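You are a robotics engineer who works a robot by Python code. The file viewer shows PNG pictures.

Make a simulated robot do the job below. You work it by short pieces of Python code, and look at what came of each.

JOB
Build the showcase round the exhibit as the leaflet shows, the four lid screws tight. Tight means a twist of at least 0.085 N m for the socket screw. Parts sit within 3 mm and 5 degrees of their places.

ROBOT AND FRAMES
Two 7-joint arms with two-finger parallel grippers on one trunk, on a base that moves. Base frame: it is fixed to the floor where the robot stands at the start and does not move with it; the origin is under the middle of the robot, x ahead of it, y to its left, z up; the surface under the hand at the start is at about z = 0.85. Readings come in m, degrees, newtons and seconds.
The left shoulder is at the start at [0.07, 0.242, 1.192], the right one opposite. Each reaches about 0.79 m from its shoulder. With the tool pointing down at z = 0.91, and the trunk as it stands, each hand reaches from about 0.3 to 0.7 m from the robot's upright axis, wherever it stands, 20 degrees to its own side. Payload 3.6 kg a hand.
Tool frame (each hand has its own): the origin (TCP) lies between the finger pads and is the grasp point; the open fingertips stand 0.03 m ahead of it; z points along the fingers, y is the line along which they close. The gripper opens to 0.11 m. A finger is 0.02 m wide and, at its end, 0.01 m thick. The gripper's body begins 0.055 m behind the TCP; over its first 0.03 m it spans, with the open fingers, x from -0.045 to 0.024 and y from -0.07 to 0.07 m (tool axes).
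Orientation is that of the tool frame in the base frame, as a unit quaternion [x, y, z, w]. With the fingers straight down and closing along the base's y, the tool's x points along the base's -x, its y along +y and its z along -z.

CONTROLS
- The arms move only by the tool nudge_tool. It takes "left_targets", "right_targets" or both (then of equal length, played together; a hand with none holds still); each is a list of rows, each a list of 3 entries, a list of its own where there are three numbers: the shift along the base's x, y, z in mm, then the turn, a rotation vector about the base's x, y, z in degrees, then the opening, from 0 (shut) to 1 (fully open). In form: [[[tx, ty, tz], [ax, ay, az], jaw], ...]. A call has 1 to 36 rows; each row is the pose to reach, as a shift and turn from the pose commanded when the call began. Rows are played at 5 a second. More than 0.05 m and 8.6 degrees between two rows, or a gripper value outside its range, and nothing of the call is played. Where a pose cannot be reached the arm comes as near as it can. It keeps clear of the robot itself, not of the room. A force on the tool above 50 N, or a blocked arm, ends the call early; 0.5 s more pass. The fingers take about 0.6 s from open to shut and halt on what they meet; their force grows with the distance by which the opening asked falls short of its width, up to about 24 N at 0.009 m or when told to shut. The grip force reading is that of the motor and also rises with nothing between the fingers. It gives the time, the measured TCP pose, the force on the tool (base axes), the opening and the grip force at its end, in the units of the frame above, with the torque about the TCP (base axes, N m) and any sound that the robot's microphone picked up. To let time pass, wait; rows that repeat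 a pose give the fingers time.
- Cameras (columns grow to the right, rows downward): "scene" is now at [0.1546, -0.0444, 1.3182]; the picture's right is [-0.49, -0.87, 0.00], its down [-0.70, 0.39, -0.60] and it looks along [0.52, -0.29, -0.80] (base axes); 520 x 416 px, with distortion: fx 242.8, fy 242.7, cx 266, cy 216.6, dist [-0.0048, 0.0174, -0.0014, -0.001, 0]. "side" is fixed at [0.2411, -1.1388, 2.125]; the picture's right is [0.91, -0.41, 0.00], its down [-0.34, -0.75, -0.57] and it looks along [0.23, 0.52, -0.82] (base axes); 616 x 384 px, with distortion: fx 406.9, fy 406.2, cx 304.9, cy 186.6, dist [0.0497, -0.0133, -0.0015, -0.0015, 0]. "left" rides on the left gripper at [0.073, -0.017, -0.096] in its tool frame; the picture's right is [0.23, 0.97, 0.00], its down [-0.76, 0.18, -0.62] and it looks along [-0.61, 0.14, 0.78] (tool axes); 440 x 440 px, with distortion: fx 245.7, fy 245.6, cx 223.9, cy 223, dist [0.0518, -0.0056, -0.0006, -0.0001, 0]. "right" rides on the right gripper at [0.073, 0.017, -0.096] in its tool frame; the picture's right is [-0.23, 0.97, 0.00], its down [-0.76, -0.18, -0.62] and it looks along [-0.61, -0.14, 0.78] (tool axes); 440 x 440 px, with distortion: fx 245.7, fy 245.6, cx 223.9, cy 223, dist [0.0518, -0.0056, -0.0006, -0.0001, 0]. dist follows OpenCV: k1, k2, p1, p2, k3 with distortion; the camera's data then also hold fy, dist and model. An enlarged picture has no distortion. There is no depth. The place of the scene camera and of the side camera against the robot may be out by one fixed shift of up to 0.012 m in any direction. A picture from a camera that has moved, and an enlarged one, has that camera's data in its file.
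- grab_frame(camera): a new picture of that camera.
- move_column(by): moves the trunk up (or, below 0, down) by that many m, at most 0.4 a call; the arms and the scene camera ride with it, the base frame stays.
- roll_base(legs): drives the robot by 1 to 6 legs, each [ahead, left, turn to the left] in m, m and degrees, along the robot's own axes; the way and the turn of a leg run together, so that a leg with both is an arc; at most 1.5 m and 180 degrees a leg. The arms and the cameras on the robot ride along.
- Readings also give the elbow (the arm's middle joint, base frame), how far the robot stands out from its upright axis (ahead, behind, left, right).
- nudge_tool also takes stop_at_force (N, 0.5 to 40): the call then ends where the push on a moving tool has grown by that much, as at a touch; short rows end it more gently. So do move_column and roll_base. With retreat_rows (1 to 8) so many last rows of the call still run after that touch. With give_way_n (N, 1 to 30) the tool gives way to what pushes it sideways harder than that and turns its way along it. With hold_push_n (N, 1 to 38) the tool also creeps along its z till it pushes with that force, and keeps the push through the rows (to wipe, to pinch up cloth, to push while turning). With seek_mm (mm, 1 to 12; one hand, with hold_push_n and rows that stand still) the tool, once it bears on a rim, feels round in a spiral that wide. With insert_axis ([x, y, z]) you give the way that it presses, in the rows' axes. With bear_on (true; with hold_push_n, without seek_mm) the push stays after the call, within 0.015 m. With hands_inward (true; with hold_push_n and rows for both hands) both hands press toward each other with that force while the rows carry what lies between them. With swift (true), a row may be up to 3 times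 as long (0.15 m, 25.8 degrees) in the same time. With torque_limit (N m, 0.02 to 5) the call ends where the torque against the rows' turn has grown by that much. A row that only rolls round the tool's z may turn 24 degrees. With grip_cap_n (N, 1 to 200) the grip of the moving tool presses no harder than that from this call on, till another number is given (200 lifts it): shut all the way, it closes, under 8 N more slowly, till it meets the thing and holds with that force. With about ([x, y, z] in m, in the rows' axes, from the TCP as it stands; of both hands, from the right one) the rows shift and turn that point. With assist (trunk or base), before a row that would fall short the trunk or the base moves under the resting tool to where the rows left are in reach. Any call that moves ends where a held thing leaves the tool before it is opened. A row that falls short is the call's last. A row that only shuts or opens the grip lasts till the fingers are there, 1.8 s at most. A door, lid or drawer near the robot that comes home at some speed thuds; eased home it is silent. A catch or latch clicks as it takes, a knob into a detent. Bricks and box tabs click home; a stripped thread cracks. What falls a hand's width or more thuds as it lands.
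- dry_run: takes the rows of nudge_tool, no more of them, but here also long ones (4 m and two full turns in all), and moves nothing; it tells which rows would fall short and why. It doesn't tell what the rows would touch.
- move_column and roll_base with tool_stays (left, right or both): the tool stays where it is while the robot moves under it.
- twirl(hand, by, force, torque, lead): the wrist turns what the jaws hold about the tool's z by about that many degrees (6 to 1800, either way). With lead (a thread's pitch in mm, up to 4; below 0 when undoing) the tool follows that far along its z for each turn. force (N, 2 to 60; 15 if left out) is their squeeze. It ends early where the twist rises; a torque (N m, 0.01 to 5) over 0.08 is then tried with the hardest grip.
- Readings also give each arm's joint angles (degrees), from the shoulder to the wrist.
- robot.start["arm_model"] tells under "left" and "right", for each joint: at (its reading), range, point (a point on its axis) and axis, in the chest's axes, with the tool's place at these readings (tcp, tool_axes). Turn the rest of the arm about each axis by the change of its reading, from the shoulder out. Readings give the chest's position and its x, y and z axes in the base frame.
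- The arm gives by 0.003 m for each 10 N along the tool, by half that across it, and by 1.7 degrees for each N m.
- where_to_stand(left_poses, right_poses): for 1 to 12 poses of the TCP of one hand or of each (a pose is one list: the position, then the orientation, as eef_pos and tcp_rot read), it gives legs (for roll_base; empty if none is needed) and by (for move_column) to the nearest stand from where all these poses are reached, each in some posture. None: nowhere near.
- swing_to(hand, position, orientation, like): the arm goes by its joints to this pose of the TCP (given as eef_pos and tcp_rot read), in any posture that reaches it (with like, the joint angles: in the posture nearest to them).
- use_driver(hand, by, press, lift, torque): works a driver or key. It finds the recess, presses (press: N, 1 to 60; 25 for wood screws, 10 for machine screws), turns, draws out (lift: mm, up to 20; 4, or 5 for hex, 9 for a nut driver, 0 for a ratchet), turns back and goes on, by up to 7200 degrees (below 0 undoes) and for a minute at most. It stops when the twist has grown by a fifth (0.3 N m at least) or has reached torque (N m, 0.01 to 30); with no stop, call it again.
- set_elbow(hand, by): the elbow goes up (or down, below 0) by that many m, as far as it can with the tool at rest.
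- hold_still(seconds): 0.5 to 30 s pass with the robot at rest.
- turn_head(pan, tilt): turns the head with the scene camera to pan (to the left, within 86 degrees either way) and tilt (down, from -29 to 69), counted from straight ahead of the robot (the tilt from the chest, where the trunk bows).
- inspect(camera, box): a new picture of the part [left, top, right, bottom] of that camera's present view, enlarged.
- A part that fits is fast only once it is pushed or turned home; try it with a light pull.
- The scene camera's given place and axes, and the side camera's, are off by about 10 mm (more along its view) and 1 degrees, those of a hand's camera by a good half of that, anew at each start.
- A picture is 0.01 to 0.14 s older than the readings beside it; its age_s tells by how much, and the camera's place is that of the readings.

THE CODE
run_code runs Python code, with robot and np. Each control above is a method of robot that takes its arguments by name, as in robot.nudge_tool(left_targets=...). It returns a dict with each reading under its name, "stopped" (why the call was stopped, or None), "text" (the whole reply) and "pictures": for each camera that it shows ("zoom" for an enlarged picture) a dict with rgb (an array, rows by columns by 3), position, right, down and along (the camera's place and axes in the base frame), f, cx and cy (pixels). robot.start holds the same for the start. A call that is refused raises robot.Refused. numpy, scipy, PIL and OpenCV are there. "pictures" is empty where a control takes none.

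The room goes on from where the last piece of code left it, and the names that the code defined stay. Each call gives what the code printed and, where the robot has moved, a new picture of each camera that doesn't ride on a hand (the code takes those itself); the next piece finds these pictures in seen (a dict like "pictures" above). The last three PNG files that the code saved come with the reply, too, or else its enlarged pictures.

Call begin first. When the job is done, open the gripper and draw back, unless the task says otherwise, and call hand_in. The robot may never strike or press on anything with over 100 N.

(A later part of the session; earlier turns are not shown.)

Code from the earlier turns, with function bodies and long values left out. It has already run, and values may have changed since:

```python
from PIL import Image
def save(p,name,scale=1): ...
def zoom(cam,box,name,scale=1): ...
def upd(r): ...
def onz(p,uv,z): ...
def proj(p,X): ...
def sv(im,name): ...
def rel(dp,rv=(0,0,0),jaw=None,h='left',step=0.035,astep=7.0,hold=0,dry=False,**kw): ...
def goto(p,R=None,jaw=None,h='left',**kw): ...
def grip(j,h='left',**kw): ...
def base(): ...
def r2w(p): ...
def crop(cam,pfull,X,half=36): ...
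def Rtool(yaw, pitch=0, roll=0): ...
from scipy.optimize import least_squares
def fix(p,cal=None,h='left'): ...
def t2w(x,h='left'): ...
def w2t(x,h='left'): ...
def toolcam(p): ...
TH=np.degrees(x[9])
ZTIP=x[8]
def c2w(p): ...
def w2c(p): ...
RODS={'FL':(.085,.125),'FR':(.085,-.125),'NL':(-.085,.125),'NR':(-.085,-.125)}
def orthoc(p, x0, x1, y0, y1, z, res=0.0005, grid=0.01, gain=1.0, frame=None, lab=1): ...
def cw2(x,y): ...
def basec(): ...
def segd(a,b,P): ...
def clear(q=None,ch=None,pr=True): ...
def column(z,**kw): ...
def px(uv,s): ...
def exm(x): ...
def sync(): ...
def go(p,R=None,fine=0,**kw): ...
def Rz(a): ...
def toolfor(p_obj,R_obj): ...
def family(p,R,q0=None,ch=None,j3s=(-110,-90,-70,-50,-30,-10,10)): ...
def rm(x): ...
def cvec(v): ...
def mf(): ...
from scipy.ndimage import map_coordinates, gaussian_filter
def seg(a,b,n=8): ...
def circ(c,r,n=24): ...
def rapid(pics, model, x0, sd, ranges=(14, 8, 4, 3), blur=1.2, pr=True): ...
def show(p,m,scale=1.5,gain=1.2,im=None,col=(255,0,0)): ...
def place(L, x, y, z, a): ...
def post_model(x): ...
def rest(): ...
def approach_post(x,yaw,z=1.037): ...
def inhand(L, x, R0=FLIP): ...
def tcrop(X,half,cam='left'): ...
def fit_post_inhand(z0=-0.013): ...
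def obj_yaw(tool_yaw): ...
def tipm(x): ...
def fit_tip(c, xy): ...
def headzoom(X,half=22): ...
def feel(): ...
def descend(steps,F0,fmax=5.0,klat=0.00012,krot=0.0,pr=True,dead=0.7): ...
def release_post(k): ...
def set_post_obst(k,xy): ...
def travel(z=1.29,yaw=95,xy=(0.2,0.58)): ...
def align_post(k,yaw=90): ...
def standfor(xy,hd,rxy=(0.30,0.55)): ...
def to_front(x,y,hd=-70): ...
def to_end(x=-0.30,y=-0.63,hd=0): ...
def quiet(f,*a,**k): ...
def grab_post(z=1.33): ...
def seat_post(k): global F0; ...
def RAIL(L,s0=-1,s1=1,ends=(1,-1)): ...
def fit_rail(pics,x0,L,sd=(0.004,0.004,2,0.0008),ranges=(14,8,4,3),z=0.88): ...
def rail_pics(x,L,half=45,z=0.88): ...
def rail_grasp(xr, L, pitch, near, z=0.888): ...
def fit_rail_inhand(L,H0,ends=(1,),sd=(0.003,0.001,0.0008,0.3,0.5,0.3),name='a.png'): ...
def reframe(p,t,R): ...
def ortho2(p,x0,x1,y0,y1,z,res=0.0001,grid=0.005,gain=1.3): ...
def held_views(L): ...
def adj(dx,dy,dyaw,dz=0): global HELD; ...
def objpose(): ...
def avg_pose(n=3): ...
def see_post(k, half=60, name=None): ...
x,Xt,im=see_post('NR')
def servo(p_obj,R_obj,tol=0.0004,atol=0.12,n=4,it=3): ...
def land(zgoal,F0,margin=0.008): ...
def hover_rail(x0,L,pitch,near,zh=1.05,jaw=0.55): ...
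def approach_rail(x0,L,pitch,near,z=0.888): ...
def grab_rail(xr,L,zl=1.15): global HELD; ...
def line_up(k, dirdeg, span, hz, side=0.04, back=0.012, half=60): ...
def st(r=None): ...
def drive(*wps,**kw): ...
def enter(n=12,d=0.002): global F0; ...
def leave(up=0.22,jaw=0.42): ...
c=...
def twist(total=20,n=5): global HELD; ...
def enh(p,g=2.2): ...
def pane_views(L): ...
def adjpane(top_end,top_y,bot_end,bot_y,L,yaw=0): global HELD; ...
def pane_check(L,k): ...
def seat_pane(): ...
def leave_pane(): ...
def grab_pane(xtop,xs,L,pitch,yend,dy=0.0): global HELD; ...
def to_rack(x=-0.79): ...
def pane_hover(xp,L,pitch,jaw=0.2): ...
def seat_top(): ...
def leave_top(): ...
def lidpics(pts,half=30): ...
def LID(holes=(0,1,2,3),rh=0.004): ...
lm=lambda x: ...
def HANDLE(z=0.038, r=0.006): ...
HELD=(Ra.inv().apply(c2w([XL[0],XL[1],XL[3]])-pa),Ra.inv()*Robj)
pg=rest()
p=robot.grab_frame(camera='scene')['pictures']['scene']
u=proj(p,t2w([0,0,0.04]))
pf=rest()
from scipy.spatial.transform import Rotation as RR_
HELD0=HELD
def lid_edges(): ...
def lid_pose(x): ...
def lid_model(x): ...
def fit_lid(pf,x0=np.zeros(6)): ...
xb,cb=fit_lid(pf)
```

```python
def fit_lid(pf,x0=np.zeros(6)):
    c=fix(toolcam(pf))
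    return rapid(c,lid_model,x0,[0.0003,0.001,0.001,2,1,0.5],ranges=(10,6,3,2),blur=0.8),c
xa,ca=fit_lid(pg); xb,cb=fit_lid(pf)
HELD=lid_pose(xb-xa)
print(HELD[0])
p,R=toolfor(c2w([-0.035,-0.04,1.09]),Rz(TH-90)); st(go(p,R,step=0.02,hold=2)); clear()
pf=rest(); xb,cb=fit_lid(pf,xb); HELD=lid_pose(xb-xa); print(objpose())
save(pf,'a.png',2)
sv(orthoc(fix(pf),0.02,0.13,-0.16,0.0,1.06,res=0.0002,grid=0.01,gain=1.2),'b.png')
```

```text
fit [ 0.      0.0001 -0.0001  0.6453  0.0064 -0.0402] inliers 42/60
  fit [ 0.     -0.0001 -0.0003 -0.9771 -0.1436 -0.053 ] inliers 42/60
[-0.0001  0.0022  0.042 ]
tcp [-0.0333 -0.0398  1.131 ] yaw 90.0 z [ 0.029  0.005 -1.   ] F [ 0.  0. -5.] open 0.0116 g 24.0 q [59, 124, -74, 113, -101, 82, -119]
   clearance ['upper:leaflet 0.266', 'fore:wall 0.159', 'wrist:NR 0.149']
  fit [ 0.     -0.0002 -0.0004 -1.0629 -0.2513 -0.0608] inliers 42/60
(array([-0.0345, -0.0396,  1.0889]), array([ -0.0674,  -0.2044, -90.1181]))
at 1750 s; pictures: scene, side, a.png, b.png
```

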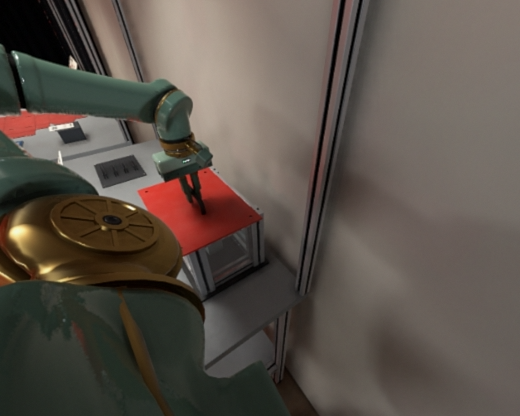

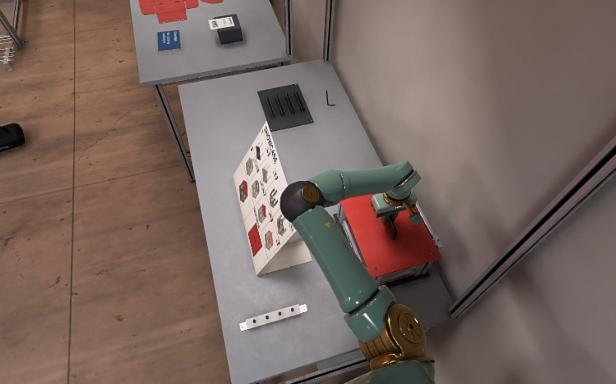

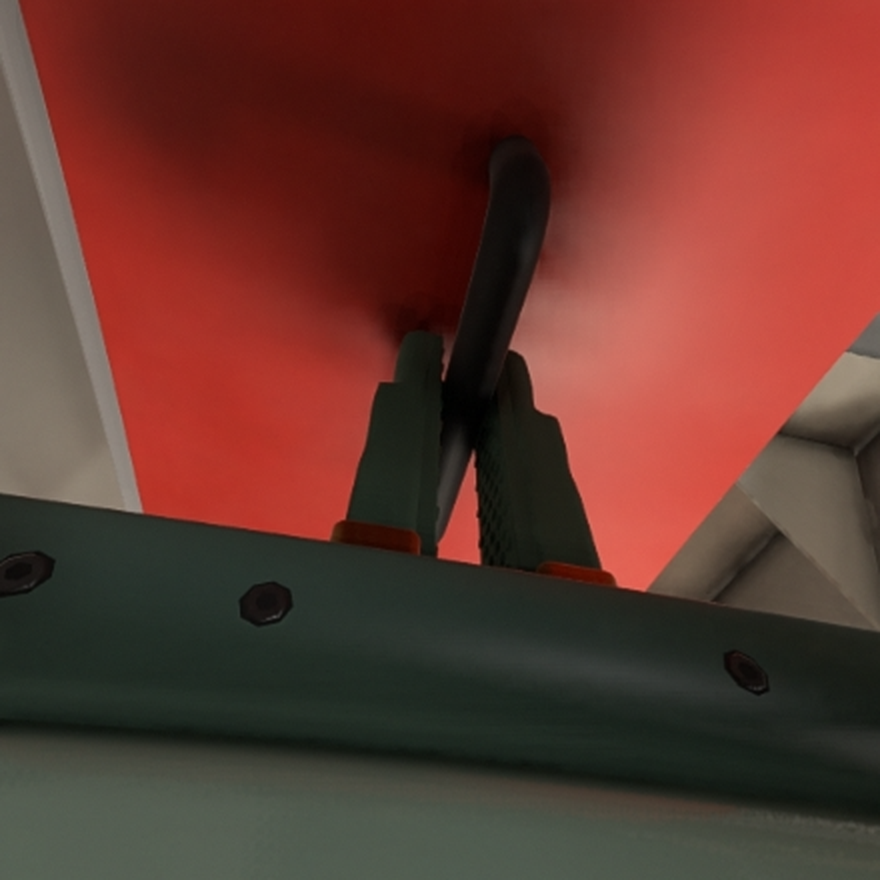

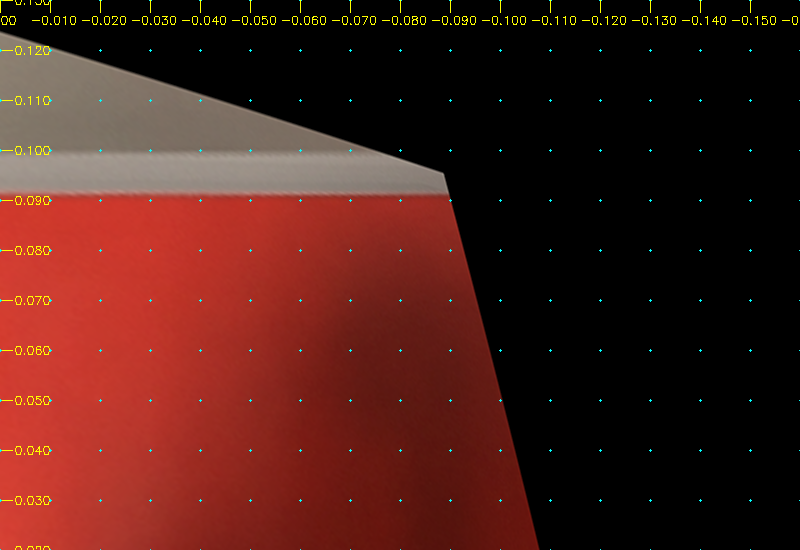

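```python
p,R=toolfor(c2w([-0.055,-0.10,1.09]),Rz(TH-90)); st(go(p,R,step=0.02,hold=2)); clear()
pf=rest(); pa,Ra,_,_=avg_pose(4)
c=fix(crop('left',pf,c2w([*RODS['FR'],1.06]),50)); xt=fit_tip(c,RODS['FR'])
Xt=w2t(c2w([xt[0],xt[1],ZTIP])); print('tip',w2c(Ra.apply(Xt)+pa))
sv(show(c,tipm(xt),2,1.2),'a.png')
sv(orthoc(fix(pf),0.05,0.12,-0.16,-0.04,1.06,res=0.00015,grid=0.01,gain=1.2),'b.png')
```

```text
tcp [-0.0539 -0.1006  1.1321] yaw 90.3 z [ 0.029  0.01  -1.   ] F [-0.2 -0.4 -4.8] open 0.0116 g 23.8 q [61, 129, -75, 128, -104, 81, -108]
   clearance ['upper:framepost 0.274', 'fore:wall 0.179', 'wrist:NR 0.139']
Traceback (most recent call last):
  File "code150", line 3, in <module>
    c=fix(crop('left',pf,c2w([*RODS['FR'],1.06]),50)); xt=fit_tip(c,RODS['FR'])
  File "code22", line 13, in fix
    R=Rof(p); q=dict(p); R2=R@Rot.from_rotvec(cal[3:]).as_matrix()
  File "code6", line 4, in Rof
    def Rof(p): return np.array([p['right'],p['down'],p['along']],float).T
                                 ~^^^^^^^^^
TypeError: 'NoneType' object is not subscriptable
at 1756 s; pictures: scene, side
```

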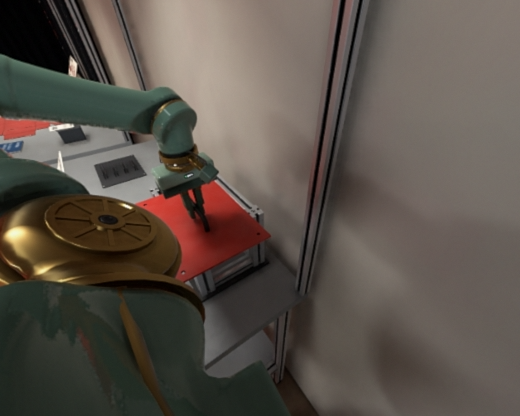

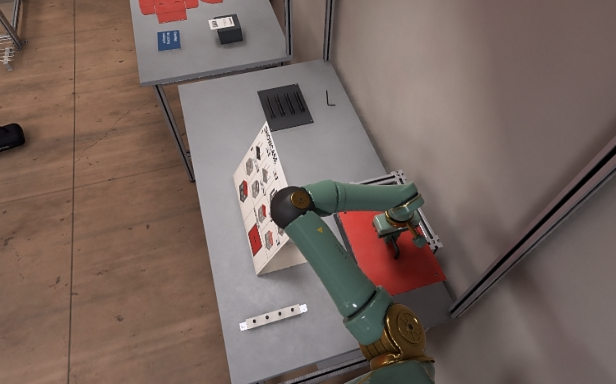

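```python
save(pf,'a.png',2)
sv(orthoc(fix(pf),0.05,0.12,-0.16,-0.04,1.06,res=0.00015,grid=0.01,gain=1.2),'b.png')
```

```text
at 1756 s; pictures: a.png, b.png
```

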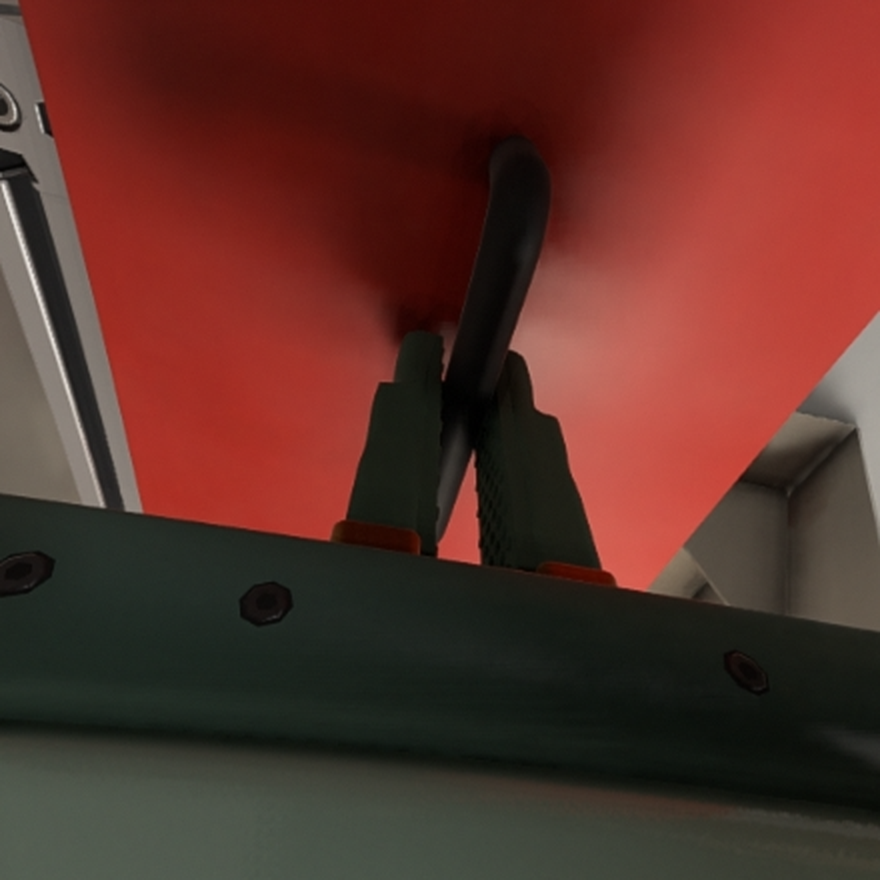

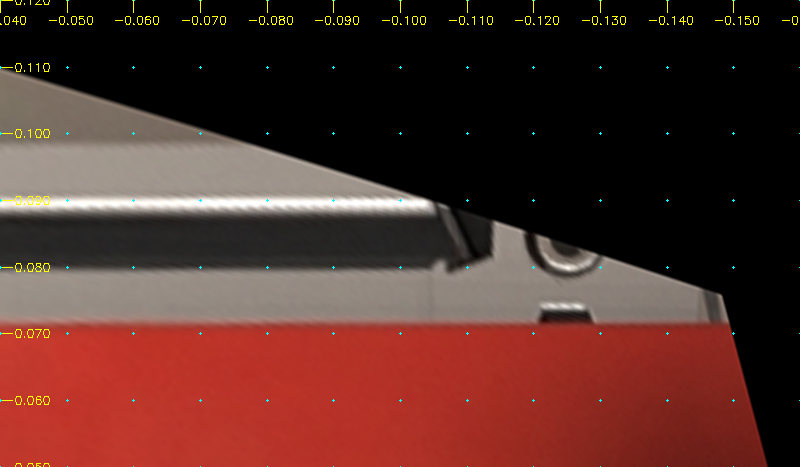

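```python
p,R=toolfor(c2w([-0.0003,0.0,1.088]),Rz(TH-90)); st(go(p,R,step=0.02,hold=2))
pf=rest(); xb,cb=fit_lid(pf,xb); HELD=lid_pose(xb-xa)
servo(c2w([-0.0003,0.0,1.078]),Rz(TH-90),tol=0.0005,atol=0.15,it=3); print(objpose()); clear()
rel([0,0,0.0005],hold=4); F0=feel()[0]; print(F0)
ok=descend([0.0015]*8,F0,fmax=2.5,pr=True); print(ok)
headzoom(c2w([0.085,-0.125,1.06]),22)
zoom('scene',[165,165,285,275],'a.png',2)
```

```text
tcp [-0.0004 -0.0001  1.1293] yaw 90.2 z [ 0.031  0.008 -0.999] F [-0.4  0.  -6. ] open 0.0116 g 24.2 q [56, 117, -71, 100, -101, 85, -125]
  fit [ 0.     -0.0002 -0.0004 -1.0536 -0.2723 -0.0491] inliers 42/60
  err mm [-0.59  0.48 -0.88] deg [ 0.05 -0.02 -0.09]
  err mm [-0.53 -0.68 -0.07] deg [ 0.01 -0.03 -0.13]
  err mm [ 1.37 -0.3  -0.25] deg [ 0.   -0.04 -0.17]
(array([-0.0005, -0.0007,  1.078 ]), array([  0.1229,  -0.1467, -90.4076]))
   clearance ['upper:leaflet 0.246', 'fore:wall 0.125', 'wrist:wall 0.126']
[ 0.2243  0.059  -5.25  ]
   [ 0.0007 -0.0013  1.0764] [-0.5 -0.2 -0.2] [-0.01  0.03  0.01]
   [0.0013 0.0005 1.0754] [ 0.   0.  -0.2] [-0.01 -0.02  0.01]
   [0.0013 0.0004 1.0733] [-0.  -0.4 -0.1] [ 0.02 -0.02 -0.01]
   [ 0.0008 -0.0012  1.0727] [-0.1 -0.2  0.1] [ 0.01 -0.02 -0.02]
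   [ 0.0004 -0.0008  1.0716] [-0.3  0.  -0. ] [-0.03  0.01 -0.01]
   [ 0.0005 -0.0007  1.069 ] [-0.5 -0.1  0.8] [ 0.04 -0.03  0.08]
   [ 0.0003 -0.0001  1.0694] [-1.7  0.7  1. ] [0.08 0.02 0.08]
   [ 0.0006 -0.0016  1.0674] [-1.9  0.6  2.6] [ 0.07 -0.04  0.12]
False
at 1779 s; pictures: scene, side, a.png
```

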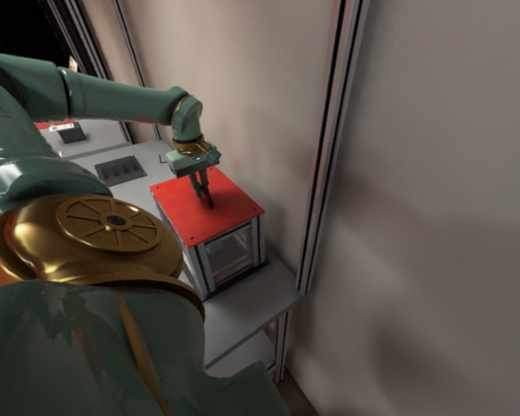

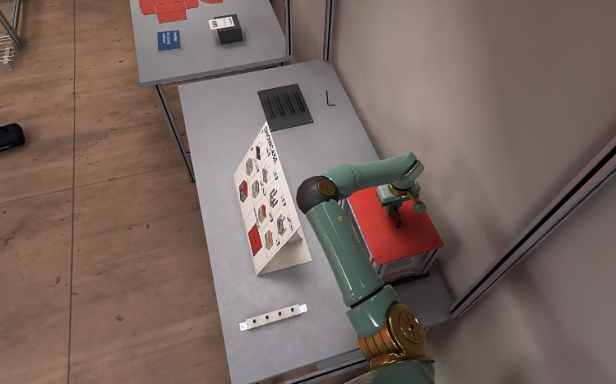

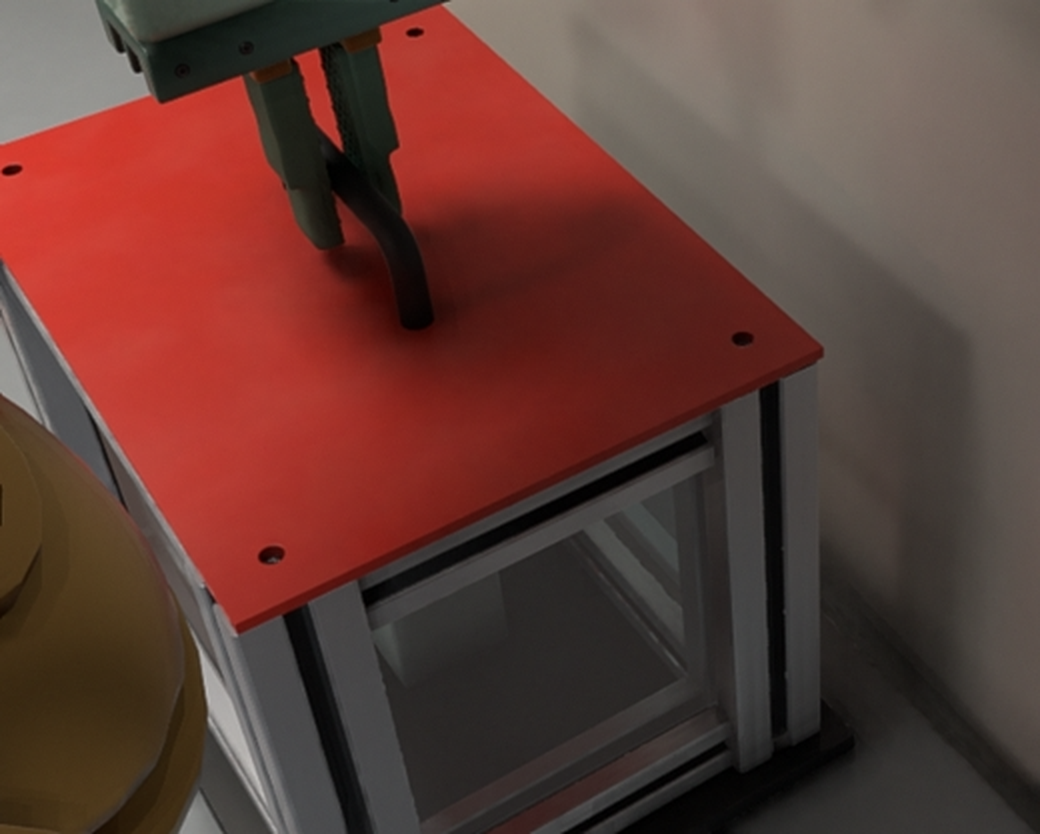

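```python
rel(cvec([-0.0006,0.0003,0]),[0,0,0.35],hold=3); sync(); print(objpose(),np.round(feel()[0]-F0,1),feel()[1].round(2))
ok=descend([0.0008]*8,F0,fmax=7.5,pr=True,klat=0.00015,krot=1.5); print(ok,objpose())
pf=rest(); xb,cb=fit_lid(pf,xb); HELD=lid_pose(xb-xa); print(objpose())
```

```text
(array([ 0.0002, -0.0014,  1.0669]), array([  0.063 ,  -0.072 , -90.1611])) [-1.2  0.1  1.8] [-0.02 -0.02  0.03]
   [ 0.0003 -0.0019  1.0666] [-2.4  0.7  2.9] [-0.01  0.05  0.08]
   [ 0.0004 -0.0015  1.0675] [-0.4  1.2  5.2] [-0.04  0.01  0.04]
   [ 0.0003 -0.0014  1.0675] [-0.4  0.1  6.7] [-0.07  0.05  0.04]
   [ 0.0003 -0.0014  1.0676] [-0.2 -0.1  8.8] [-0.02  0.06  0.03]
False (array([ 0.0003, -0.0014,  1.0676]), array([  0.1047,  -0.0483, -90.2318]))
  fit [ 0.     -0.0001 -0.0003 -0.9609 -0.1186 -0.0181] inliers 42/60
(array([ 0.0004, -0.0013,  1.0677]), array([  0.2003,   0.1055, -90.1955]))
at 1784 s; pictures: scene, side
```

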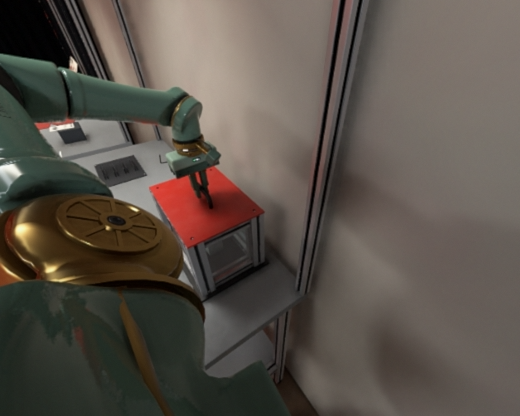

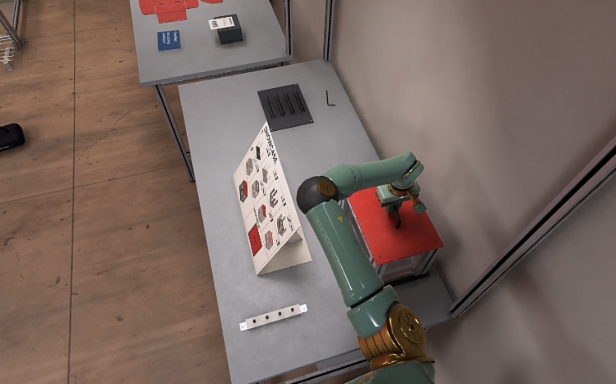

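```python
rel([0,0,0.001],hold=2); st(grip(0.36)); st(rel([0,0,0.07],step=0.015,stop_at_force=5))
def look_hole(k,yaw,z=1.13,half=22,back=0.0):
    # camera straight over the hole
    R=Rtool(TH+yaw,0); camt=np.array([0.073-back,-0.017,0]); p=c2w([*RODS[k],z])-R.apply(camt)
    return p,R
ims=[]
for k in ('FR','NR'):
    p,R=look_hole(k,90,1.17,back=0.012); st(go(p,R,hold=2)); clear()
    pf=rest(); c=fix(crop('left',pf,c2w([*RODS[k],1.066]),28)); x,y=RODS[k]
    ims.append(np.asarray(c['rgb'])); ims.append(np.asarray(Image.fromarray(np.asarray(orthoc(c,x-0.011,x+0.011,y-0.011,y+0.011,1.066,res=0.00005,grid=0.005,gain=1.5))).resize((440,440))))
sv(np.vstack([np.hstack(ims[:2]),np.hstack(ims[2:])]),'a.png')
zoom('scene',[215,190,275,250],'b.png',1); zoom('scene',[170,220,230,280],'c.png',1)
```

```text
tcp [ 0.0003 -0.0013  1.1091] yaw 90.0 z [ 0.029  0.009 -1.   ] F [-0.7 -0.8  0.1] open 0.0395 g 0.0 q [56, 115, -74, 100, -101, 81, -124]
tcp [ 0.0004 -0.0011  1.1748] yaw 90.0 z [ 0.029  0.009 -1.   ] F [1.  0.6 0.4] open 0.0395 g 0.1 q [52, 119, -62, 99, -100, 91, -129]
tcp [ 0.066  -0.063   1.1723] yaw 90.1 z [ 0.001  0.008 -1.   ] F [-0.9 -0.3  0.3] open 0.0395 g 0.0 q [45, 108, -47, 102, -110, 101, -118]
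   clearance ['upper:leaflet 0.246', 'fore:wall 0.055', 'wrist:wall 0.058']
tcp [-0.1011 -0.0656  1.167 ] yaw 90.0 z [ 0.    -0.001 -1.   ] F [-0.2  0.4  0.2] open 0.0395 g 0.1 q [61, 138, -74, 123, -98, 85, -124]
   clearance ['upper:framepost 0.274', 'fore:wall 0.221', 'wrist:NR 0.175']
at 1793 s; pictures: scene, side, a.png, b.png, c.png
```

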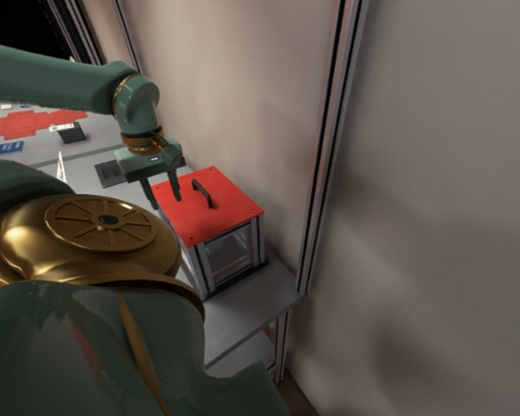

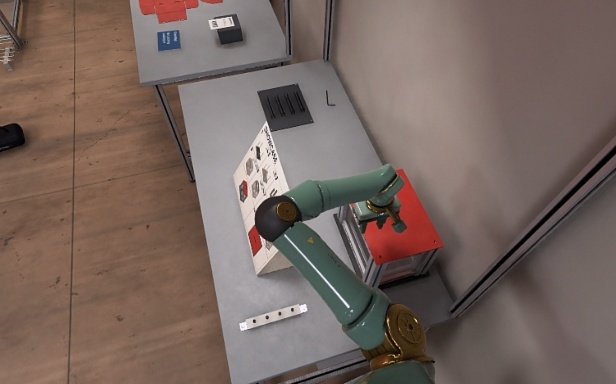

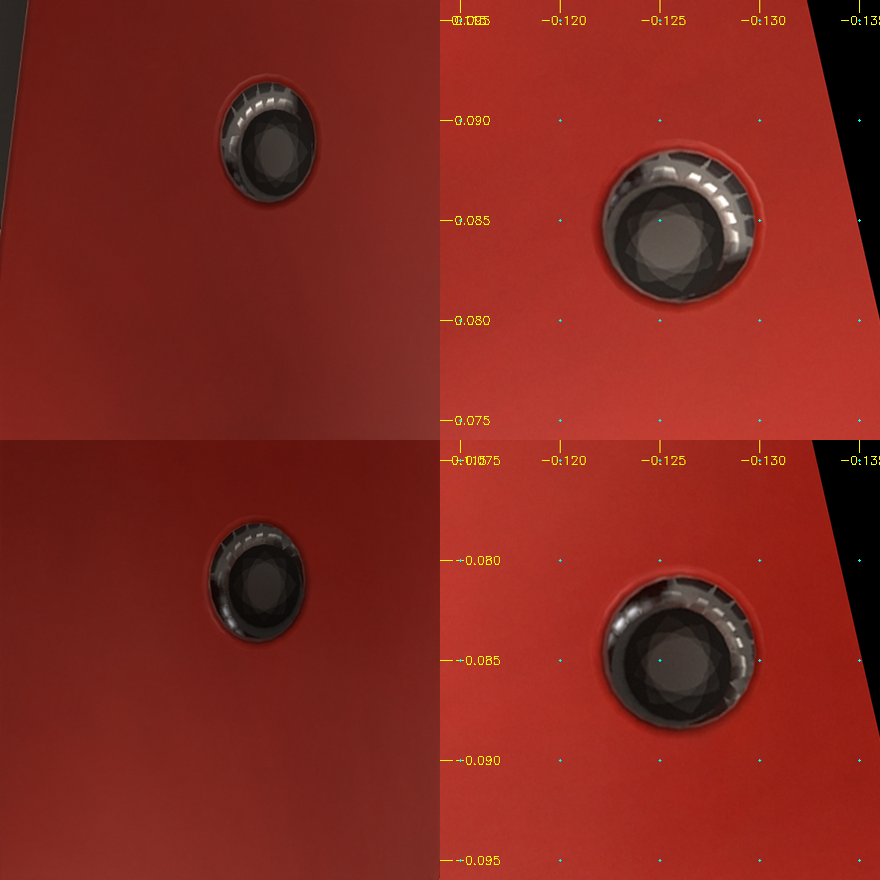

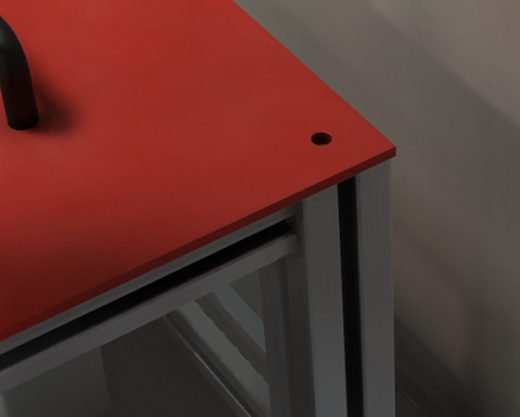

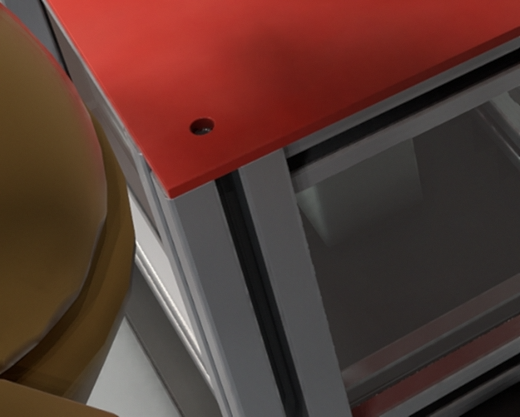

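```python
st(go(c2w([-0.06,-0.02,1.19]),Rtool(TH+180,0))); st(go(c2w([-0.06,0.0,1.19]),Rtool(TH+268,0))); clear()
def hole_view(k,half=28,zz=1.066):
    pf=rest(); c=fix(crop('left',pf,c2w([*RODS[k],zz]),half)); x,y=RODS[k]
    print(k,'camera at',w2c(c['position']))
    return c,np.hstack([np.asarray(c['rgb']),np.asarray(Image.fromarray(np.asarray(orthoc(c,x-0.011,x+0.011,y-0.011,y+0.011,zz,res=0.00005,grid=0.005,gain=1.5))).resize((440,440)))])
ims=[]
for k in ('NL','FL'):
    p,R=look_hole(k,270,1.17,back=0.012)
    if w2c(p)[0]>0.075: p=p+cvec([0.075-w2c(p)[0],0,0])
    print(goto(p,R,dry=True)['text'][:200]); st(go(p,R,hold=2)); clear()
    ims.append(hole_view(k)[1])
sv(np.vstack(ims),'a.png')
```

```text
tcp [-0.0599 -0.0205  1.1911] yaw 180.1 z [ 0.005 -0.004 -1.   ] F [-0.   1.  -0.6] open 0.0395 g 0.1 q [60, 129, -68, 109, -101, 95, -42]
tcp [-0.0591 -0.0002  1.1902] yaw 268.1 z [-0.001 -0.001 -1.   ] F [-0.  -0.4 -0.2] open 0.0395 g 0.0 q [65, 126, -70, 104, -106, 101, 41]
   clearance ['upper:leaflet 0.264', 'fore:wall 0.181', 'wrist:wall 0.184']
every row is in reach
tcp [-0.0664  0.0638  1.1703] yaw 269.5 z [-0.001 -0.004 -1.   ] F [-0.6  0.3  0.4] open 0.0395 g 0.1 q [65, 122, -74, 88, -105, 98, 32]
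   clearance ['upper:leaflet 0.248', 'fore:wall 0.188', 'wrist:NL 0.178']
NL camera at [-0.0841  0.1322  1.2606]
every row is in reach
tcp [0.0727 0.0647 1.1679] yaw 269.5 z [ 0.001 -0.001 -1.   ] F [ 0.1 -0.3 -0.2] open 0.0395 g 0.1 q [53, 97, -49, 68, -124, 113, 30]
   clearance ['upper:leaflet 0.215', 'fore:wall 0.049', 'wrist:wall 0.052']
FL camera at [0.0559 0.1324 1.2593]
at 1802 s; pictures: scene, side, a.png
```

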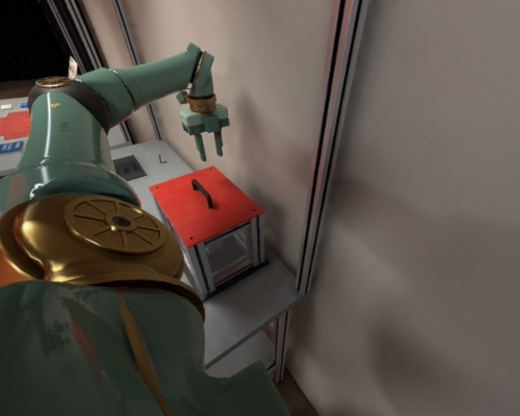

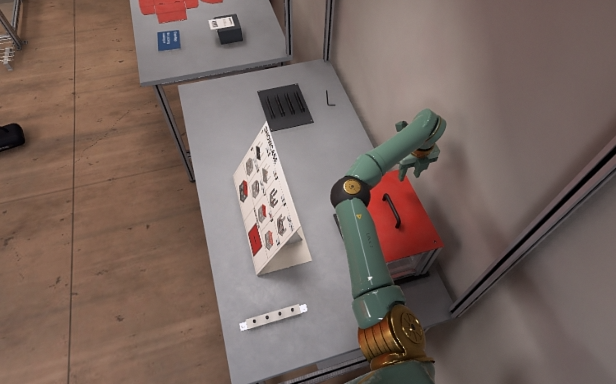

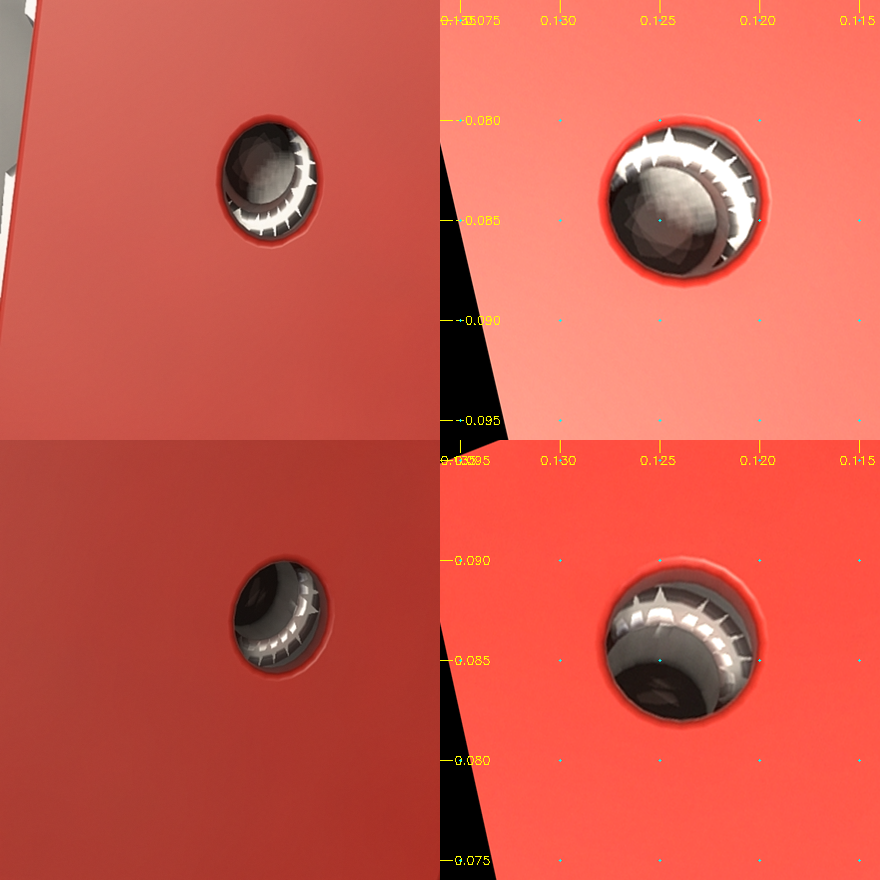

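```python
st(go(c2w([-0.04,0.0,1.19]),Rtool(TH+268,0))); st(go(c2w([-0.03,0.0,1.19]),Rtool(TH+180,0))); st(go(c2w([0.0,0.0,1.18]),Rtool(TH+90,0),hold=2))
st(go(c2w([0.0005,-0.0005,1.108]),Rtool(TH+90,0),step=0.012,stop_at_force=4))
pf=rest(); save(pf,'a.png',1)
def hz(X,half=14):
    p=robot.grab_frame(camera='scene')['pictures']['scene']; u=proj(p,c2w(X))
    return u
BOX={}
p=robot.grab_frame(camera='scene')['pictures']['scene']; save(p,'b.png',2)
print(hz([0.085,-0.125,1.066]),hz([-0.085,-0.125,1.066]),hz([-0.085,0.125,1.066]))
```

```text
tcp [-0.0409  0.001   1.1908] yaw 268.4 z [-0.004  0.001 -1.   ] F [ 0.6  0.5 -0.4] open 0.0395 g 0.2 q [64, 123, -68, 102, -107, 102, 43]
tcp [-0.0307 -0.0009  1.1923] yaw 180.0 z [ 0.     0.001 -1.   ] F [ 0.2 -1.1  0.5] open 0.0395 g 0.3 q [57, 123, -64, 101, -102, 97, -44]
tcp [ 0.002  -0.0005  1.1795] yaw 89.9 z [-0.003  0.001 -1.   ] F [-0.2  0.2  0.6] open 0.0395 g 0.1 q [50, 118, -60, 98, -101, 94, -131]
tcp [-0.0005 -0.0006  1.1085] yaw 90.0 z [-0.003  0.    -1.   ] F [-0.9 -0.4  0.4] open 0.0395 g 0.0 q [52, 115, -71, 98, -100, 82, -125]
[250.3361 205.3462] [188.4001 233.7055] [152.8564 183.6439]
at 1814 s; pictures: scene, side, a.png, b.png
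```

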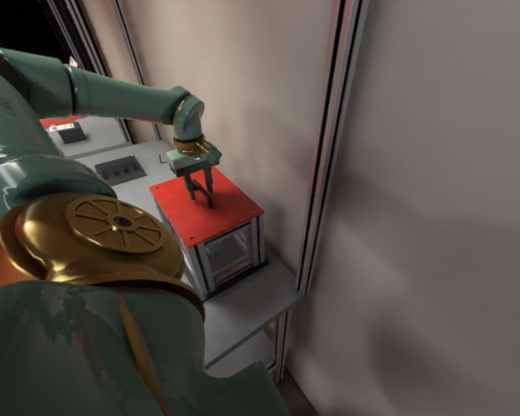

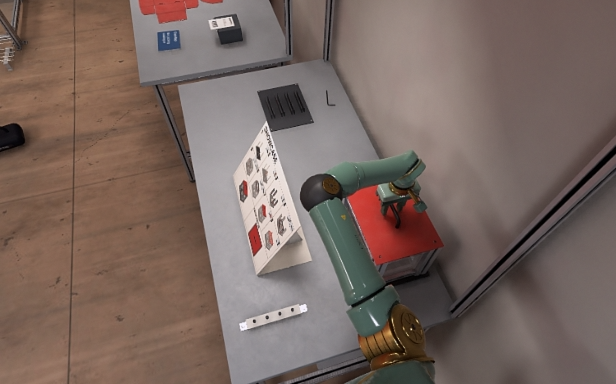

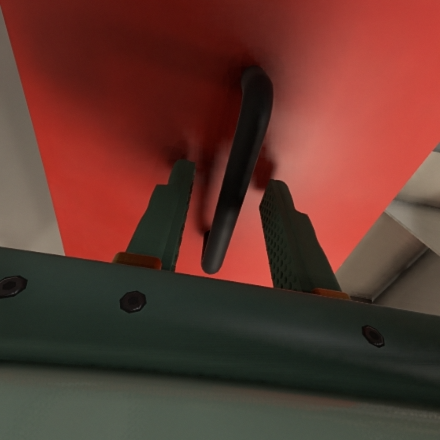

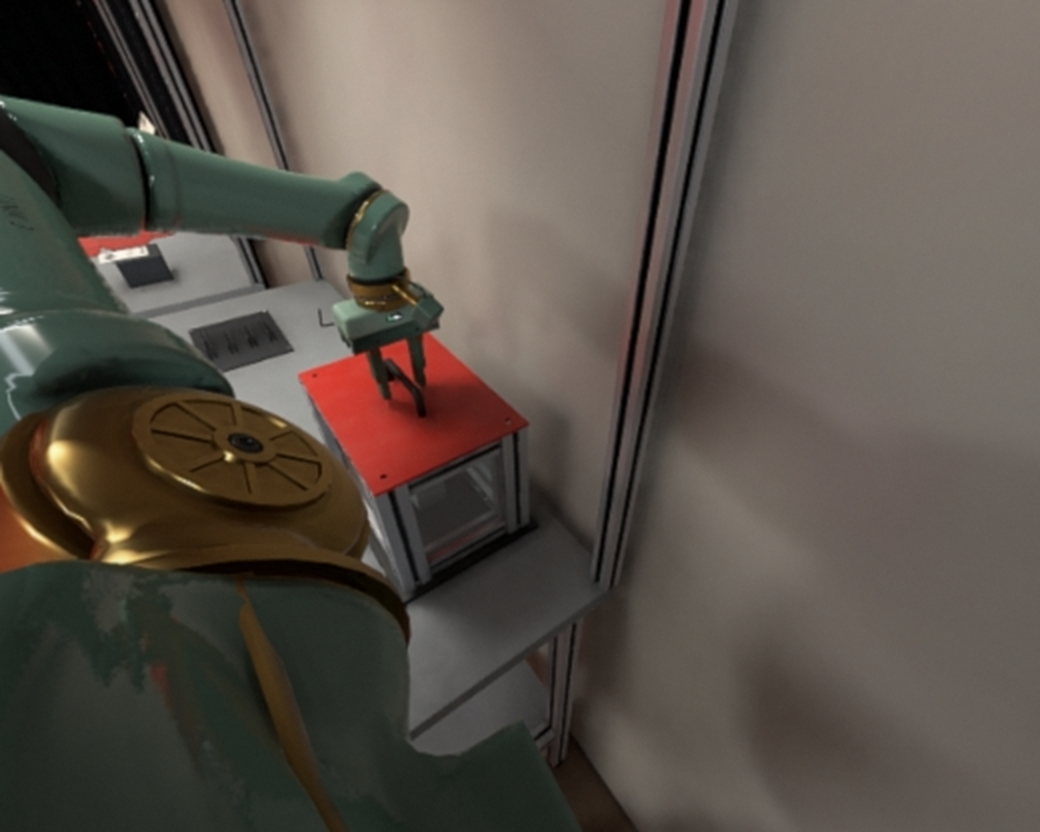

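```python
def hshot(): return robot.inspect(camera='scene',box=[145,175,285,287])['pictures']['zoom']
ZA=hshot(); sc=ZA['rgb'].shape[1]/140; print(sc)
PT={'FR':(254,211.5),'NR':(191.5,238),'NL':(157,188)}; REF=[(208,278),(256,262),(228,268)]
def track(A,B,uv,h=14):
    a=np.asarray(A['rgb'],np.float32); b=np.asarray(B['rgb'],np.float32); u,v=int((uv[0]-145)*sc),int((uv[1]-175)*sc)
    ga=gaussian_filter(a[...,0],1.0); gb=gaussian_filter(b[...,0],1.0)
    Y,X=np.mgrid[v-h:v+h+1,u-h:u+h+1].astype(float); T=ga[v-h:v+h+1,u-h:u+h+1]
    f=lambda x:(map_coordinates(gb,[Y+x[1],X+x[0]],order=3,prefilter=False)*x[2]+x[3]-map_coordinates(ga,[Y,X],order=3,prefilter=False)).ravel()
    s=least_squares(f,[0,0,1,0],diff_step=None,x_scale=[1,1,.1,10]); return np.array([u,v],float),s.x[:2]
def lidshift():
    B=hshot(); ref=np.array([track(ZA,B,r,26)[1] for r in REF]); r=np.median(ref,0); out={}
    for k,uv in PT.items():
        u,d=track(ZA,B,uv); out[k]=((w2c(onz(ZA,u+d-r,1.066))-w2c(onz(ZA,u,1.066))).ravel()[:2]*1000).round(2)
    print(out,'ref px',ref.round(2).tolist()); return out
lidshift()
st(grip(0.0)); rel([0,0,0],hold=4); print(np.round(feel(),2).tolist()); d=lidshift()
save(ZA,'a.png',1)
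```

```text
3.7142857142857144
{'FR': array([ 0., -0.]), 'NR': array([-0.,  0.]), 'NL': array([-0., -0.])} ref px [[0.01, -0.0], [0.0, -0.0], [-0.0, 0.0]]
tcp [-0.0005 -0.0018  1.109 ] yaw 90.1 z [-0.004  0.001 -1.   ] F [ 1.1 -0.4  1.1] open 0.0115 g 24.1 q [52, 115, -71, 98, -100, 82, -124]
[[0.28, 0.15, 0.68], [0.01, 0.0, 0.02]]
{'FR': array([-0.22,  0.13]), 'NR': array([-0.06,  0.03]), 'NL': array([-0.05,  0.01])} ref px [[-0.07, 0.01], [0.0, -0.0], [-0.0, -0.0]]
at 1815 s; pictures: scene, side, a.png
```

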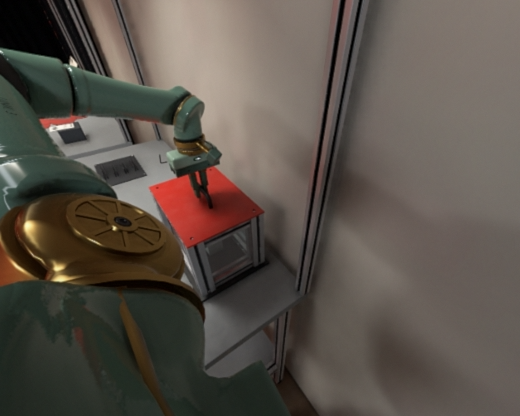

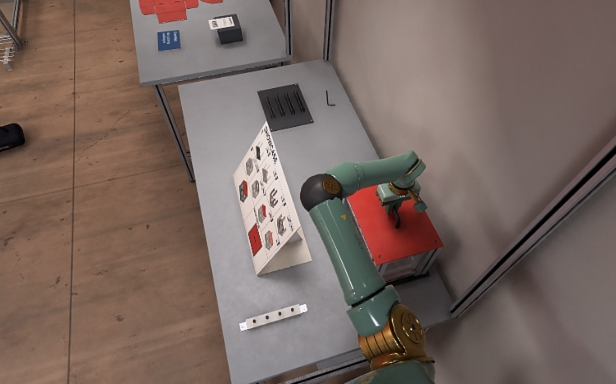

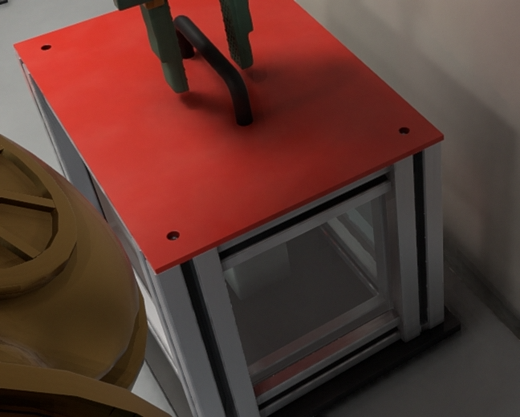

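```python
goal={'FR':np.array([-0.7,0.85]),'NR':np.array([-0.65,0.65]),'NL':np.array([-1.05,0.75])}
rel([0,0,0.0008],hold=3); print(np.round(feel(),2).tolist())
for i in range(5):
    d=lidshift(); e=np.mean([goal[k]-d[k] for k in goal],0); print(' err',e.round(2))
    if np.linalg.norm(e)<0.2: break
    rel(cvec([*(np.clip(e,-0.8,0.8)/1000),0]),hold=4); f=feel(); print(np.round(f,2).tolist())
    if np.linalg.norm(f[0][:2])>5: break
```

```text
[[0.41, -0.91, -0.08], [-0.02, -0.02, 0.0]]
{'FR': array([-0.91,  0.61]), 'NR': array([-0.36,  0.28]), 'NL': array([-0.11,  0.11])} ref px [[-0.09, 0.01], [0.0, 0.0], [-0.0, -0.01]]
 err [-0.34  0.42]
[[0.5, 0.01, -2.31], [-0.05, 0.0, -0.04]]
{'FR': array([-1.34,  0.97]), 'NR': array([-0.48,  0.42]), 'NL': array([-1.87,  1.35])} ref px [[-0.1, 0.05], [0.1, 0.1], [0.02, 0.17]]
 err [ 0.43 -0.16]
[[0.0, 0.31, -2.71], [0.04, 0.02, 0.01]]
{'FR': array([-1.76,  1.  ]), 'NR': array([-1.98,  0.91]), 'NL': array([-1.83,  1.23])} ref px [[-0.1, 0.07], [0.05, 0.05], [0.02, 0.17]]
 err [ 1.06 -0.3 ]
[[-0.1, 0.32, -2.24], [-0.01, -0.06, -0.01]]
{'FR': array([-0.04,  0.12]), 'NR': array([-0.04,  0.11]), 'NL': array([0.27, 0.86])} ref px [[-0.0, 0.0], [0.13, 0.07], [0.02, 0.15]]
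 err [-0.86  0.39]
[[-0.06, 0.08, -2.74], [0.09, -0.05, 0.01]]
{'FR': array([-0.92, -0.07]), 'NR': array([-0.28,  0.16]), 'NL': array([-0.41,  0.54])} ref px [[-0.01, 0.01], [0.14, 0.04], [0.02, 0.15]]
 err [-0.26  0.54]
[[-0.12, 0.11, -2.66], [0.08, 0.06, 0.01]]
at 1822 s; pictures: scene, side, 2993_zoom.png, 2995_zoom.png, 2997_zoom.png
```

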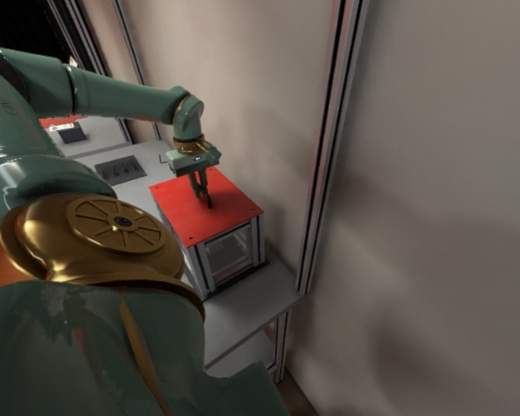

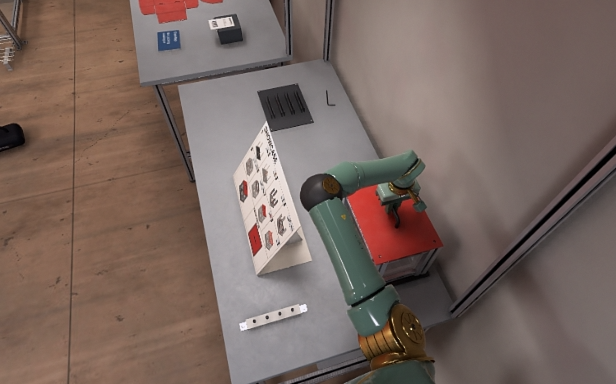

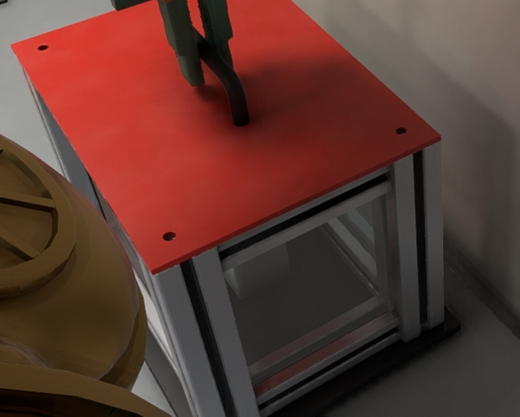

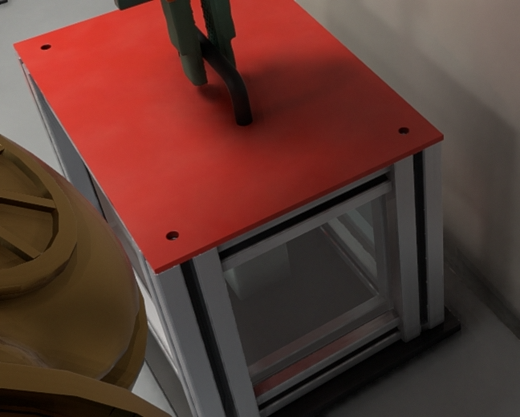

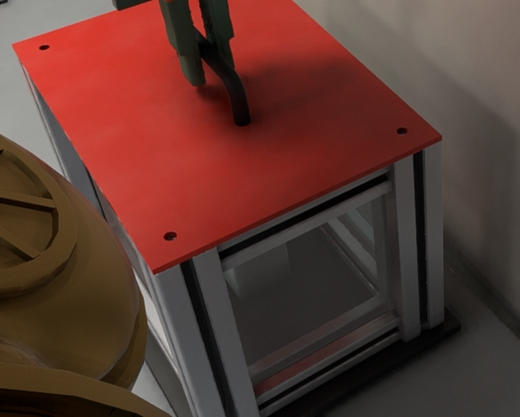

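```python
rel([0,0,-0.0008],hold=4); print(np.round(feel(),2).tolist())
for i in range(10):
    d=lidshift(); E=np.array([goal[k]-d[k] for k in goal]); e=E.mean(0); print(' err',e.round(2),np.abs(E).max().round(2))
    if np.linalg.norm(e)<0.28 and np.abs(E).max()<0.45: break
    f=feel()[0]; dz=np.clip(f[2]*0.0002,-0.0004,0.0004)
    rel(cvec([*(np.clip(e*0.6,-0.5,0.5)/1000),dz]),hold=4); f=feel(); print(np.round(f,2).tolist())
    if np.linalg.norm(f[0][:2])>5: break
sv(np.asarray(hshot()['rgb']),'a.png')
```

```text
[[0.72, 0.95, -0.03], [0.0, 0.0, -0.03]]
{'FR': array([-1.04,  0.84]), 'NR': array([-1.38,  1.01]), 'NL': array([-0.24,  0.55])} ref px [[-0.15, 0.02], [0.07, 0.05], [0.0, 0.07]]
 err [ 0.09 -0.05] 0.81
[[0.99, 0.77, -0.07], [0.01, -0.01, -0.02]]
{'FR': array([-0.07,  0.06]), 'NR': array([-1.4 ,  0.96]), 'NL': array([-0.05,  0.1 ])} ref px [[-0.12, 0.03], [0.06, 0.03], [0.01, 0.1]]
 err [-0.29  0.38] 1.0
[[0.63, 0.95, 0.18], [-0.05, -0.03, 0.02]]
{'FR': array([-0.57,  0.36]), 'NR': array([-1.41,  0.99]), 'NL': array([-0.22,  0.68])} ref px [[-0.12, 0.05], [0.1, 0.04], [0.03, 0.08]]
 err [-0.07  0.07] 0.83
[[0.68, 0.91, 0.05], [0.02, 0.0, 0.0]]
{'FR': array([-0.41,  0.26]), 'NR': array([-1.33,  0.98]), 'NL': array([-0.17,  0.29])} ref px [[-0.14, 0.05], [0.1, 0.06], [0.02, 0.09]]
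 err [-0.16  0.24] 0.88
[[0.57, -0.84, 0.0], [-0.01, -0.0, 0.0]]
{'FR': array([-1.79,  1.34]), 'NR': array([-1.92,  1.45]), 'NL': array([-0.11,  0.47])} ref px [[-0.14, 0.04], [0.0, -0.0], [0.0, -0.0]]
 err [ 0.47 -0.34] 1.27
[[0.3, -1.04, 0.08], [-0.02, -0.02, 0.0]]
{'FR': array([-1.86,  1.38]), 'NR': array([-1.92,  1.46]), 'NL': array([-0.2 ,  0.22])} ref px [[-0.14, 0.01], [0.01, -0.0], [0.0, -0.01]]
 err [ 0.53 -0.27] 1.27
[[-1.27, 0.05, -0.03], [-0.1, 0.07, -0.03]]
{'FR': array([-0.27,  0.32]), 'NR': array([-1.05,  1.18]), 'NL': array([-0.06,  0.14])} ref px [[0.09, -0.0], [0.23, 0.01], [0.03, 0.11]]
 err [-0.34  0.2 ] 0.99
[[0.36, 1.19, -0.29], [-0.09, -0.03, -0.02]]
{'FR': array([-1.24,  0.95]), 'NR': array([-1.38,  1.08]), 'NL': array([-0.21,  0.5 ])} ref px [[-0.13, 0.04], [0.05, 0.05], [0.02, 0.07]]
 err [ 0.14 -0.09] 0.84
[[0.88, 0.89, -0.24], [-0.06, -0.1, -0.03]]
{'FR': array([-1.14,  0.85]), 'NR': array([-1.41,  1.04]), 'NL': array([-0.43,  0.74])} ref px [[-0.14, 0.04], [0.0, 0.0], [0.0, 0.03]]
 err [ 0.19 -0.13] 0.76
[[-0.28, -0.53, 0.09], [0.01, -0.02, 0.0]]
{'FR': array([-1.32,  0.91]), 'NR': array([-0.63,  0.52]), 'NL': array([-0.07,  0.16])} ref px [[0.03, -0.01], [0.04, 0.0], [-0.0, -0.0]]
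 err [-0.13  0.22] 0.98
[[0.32, -0.99, -0.07], [-0.02, -0.06, -0.01]]
at 1834 s; pictures: scene, side, a.png
```

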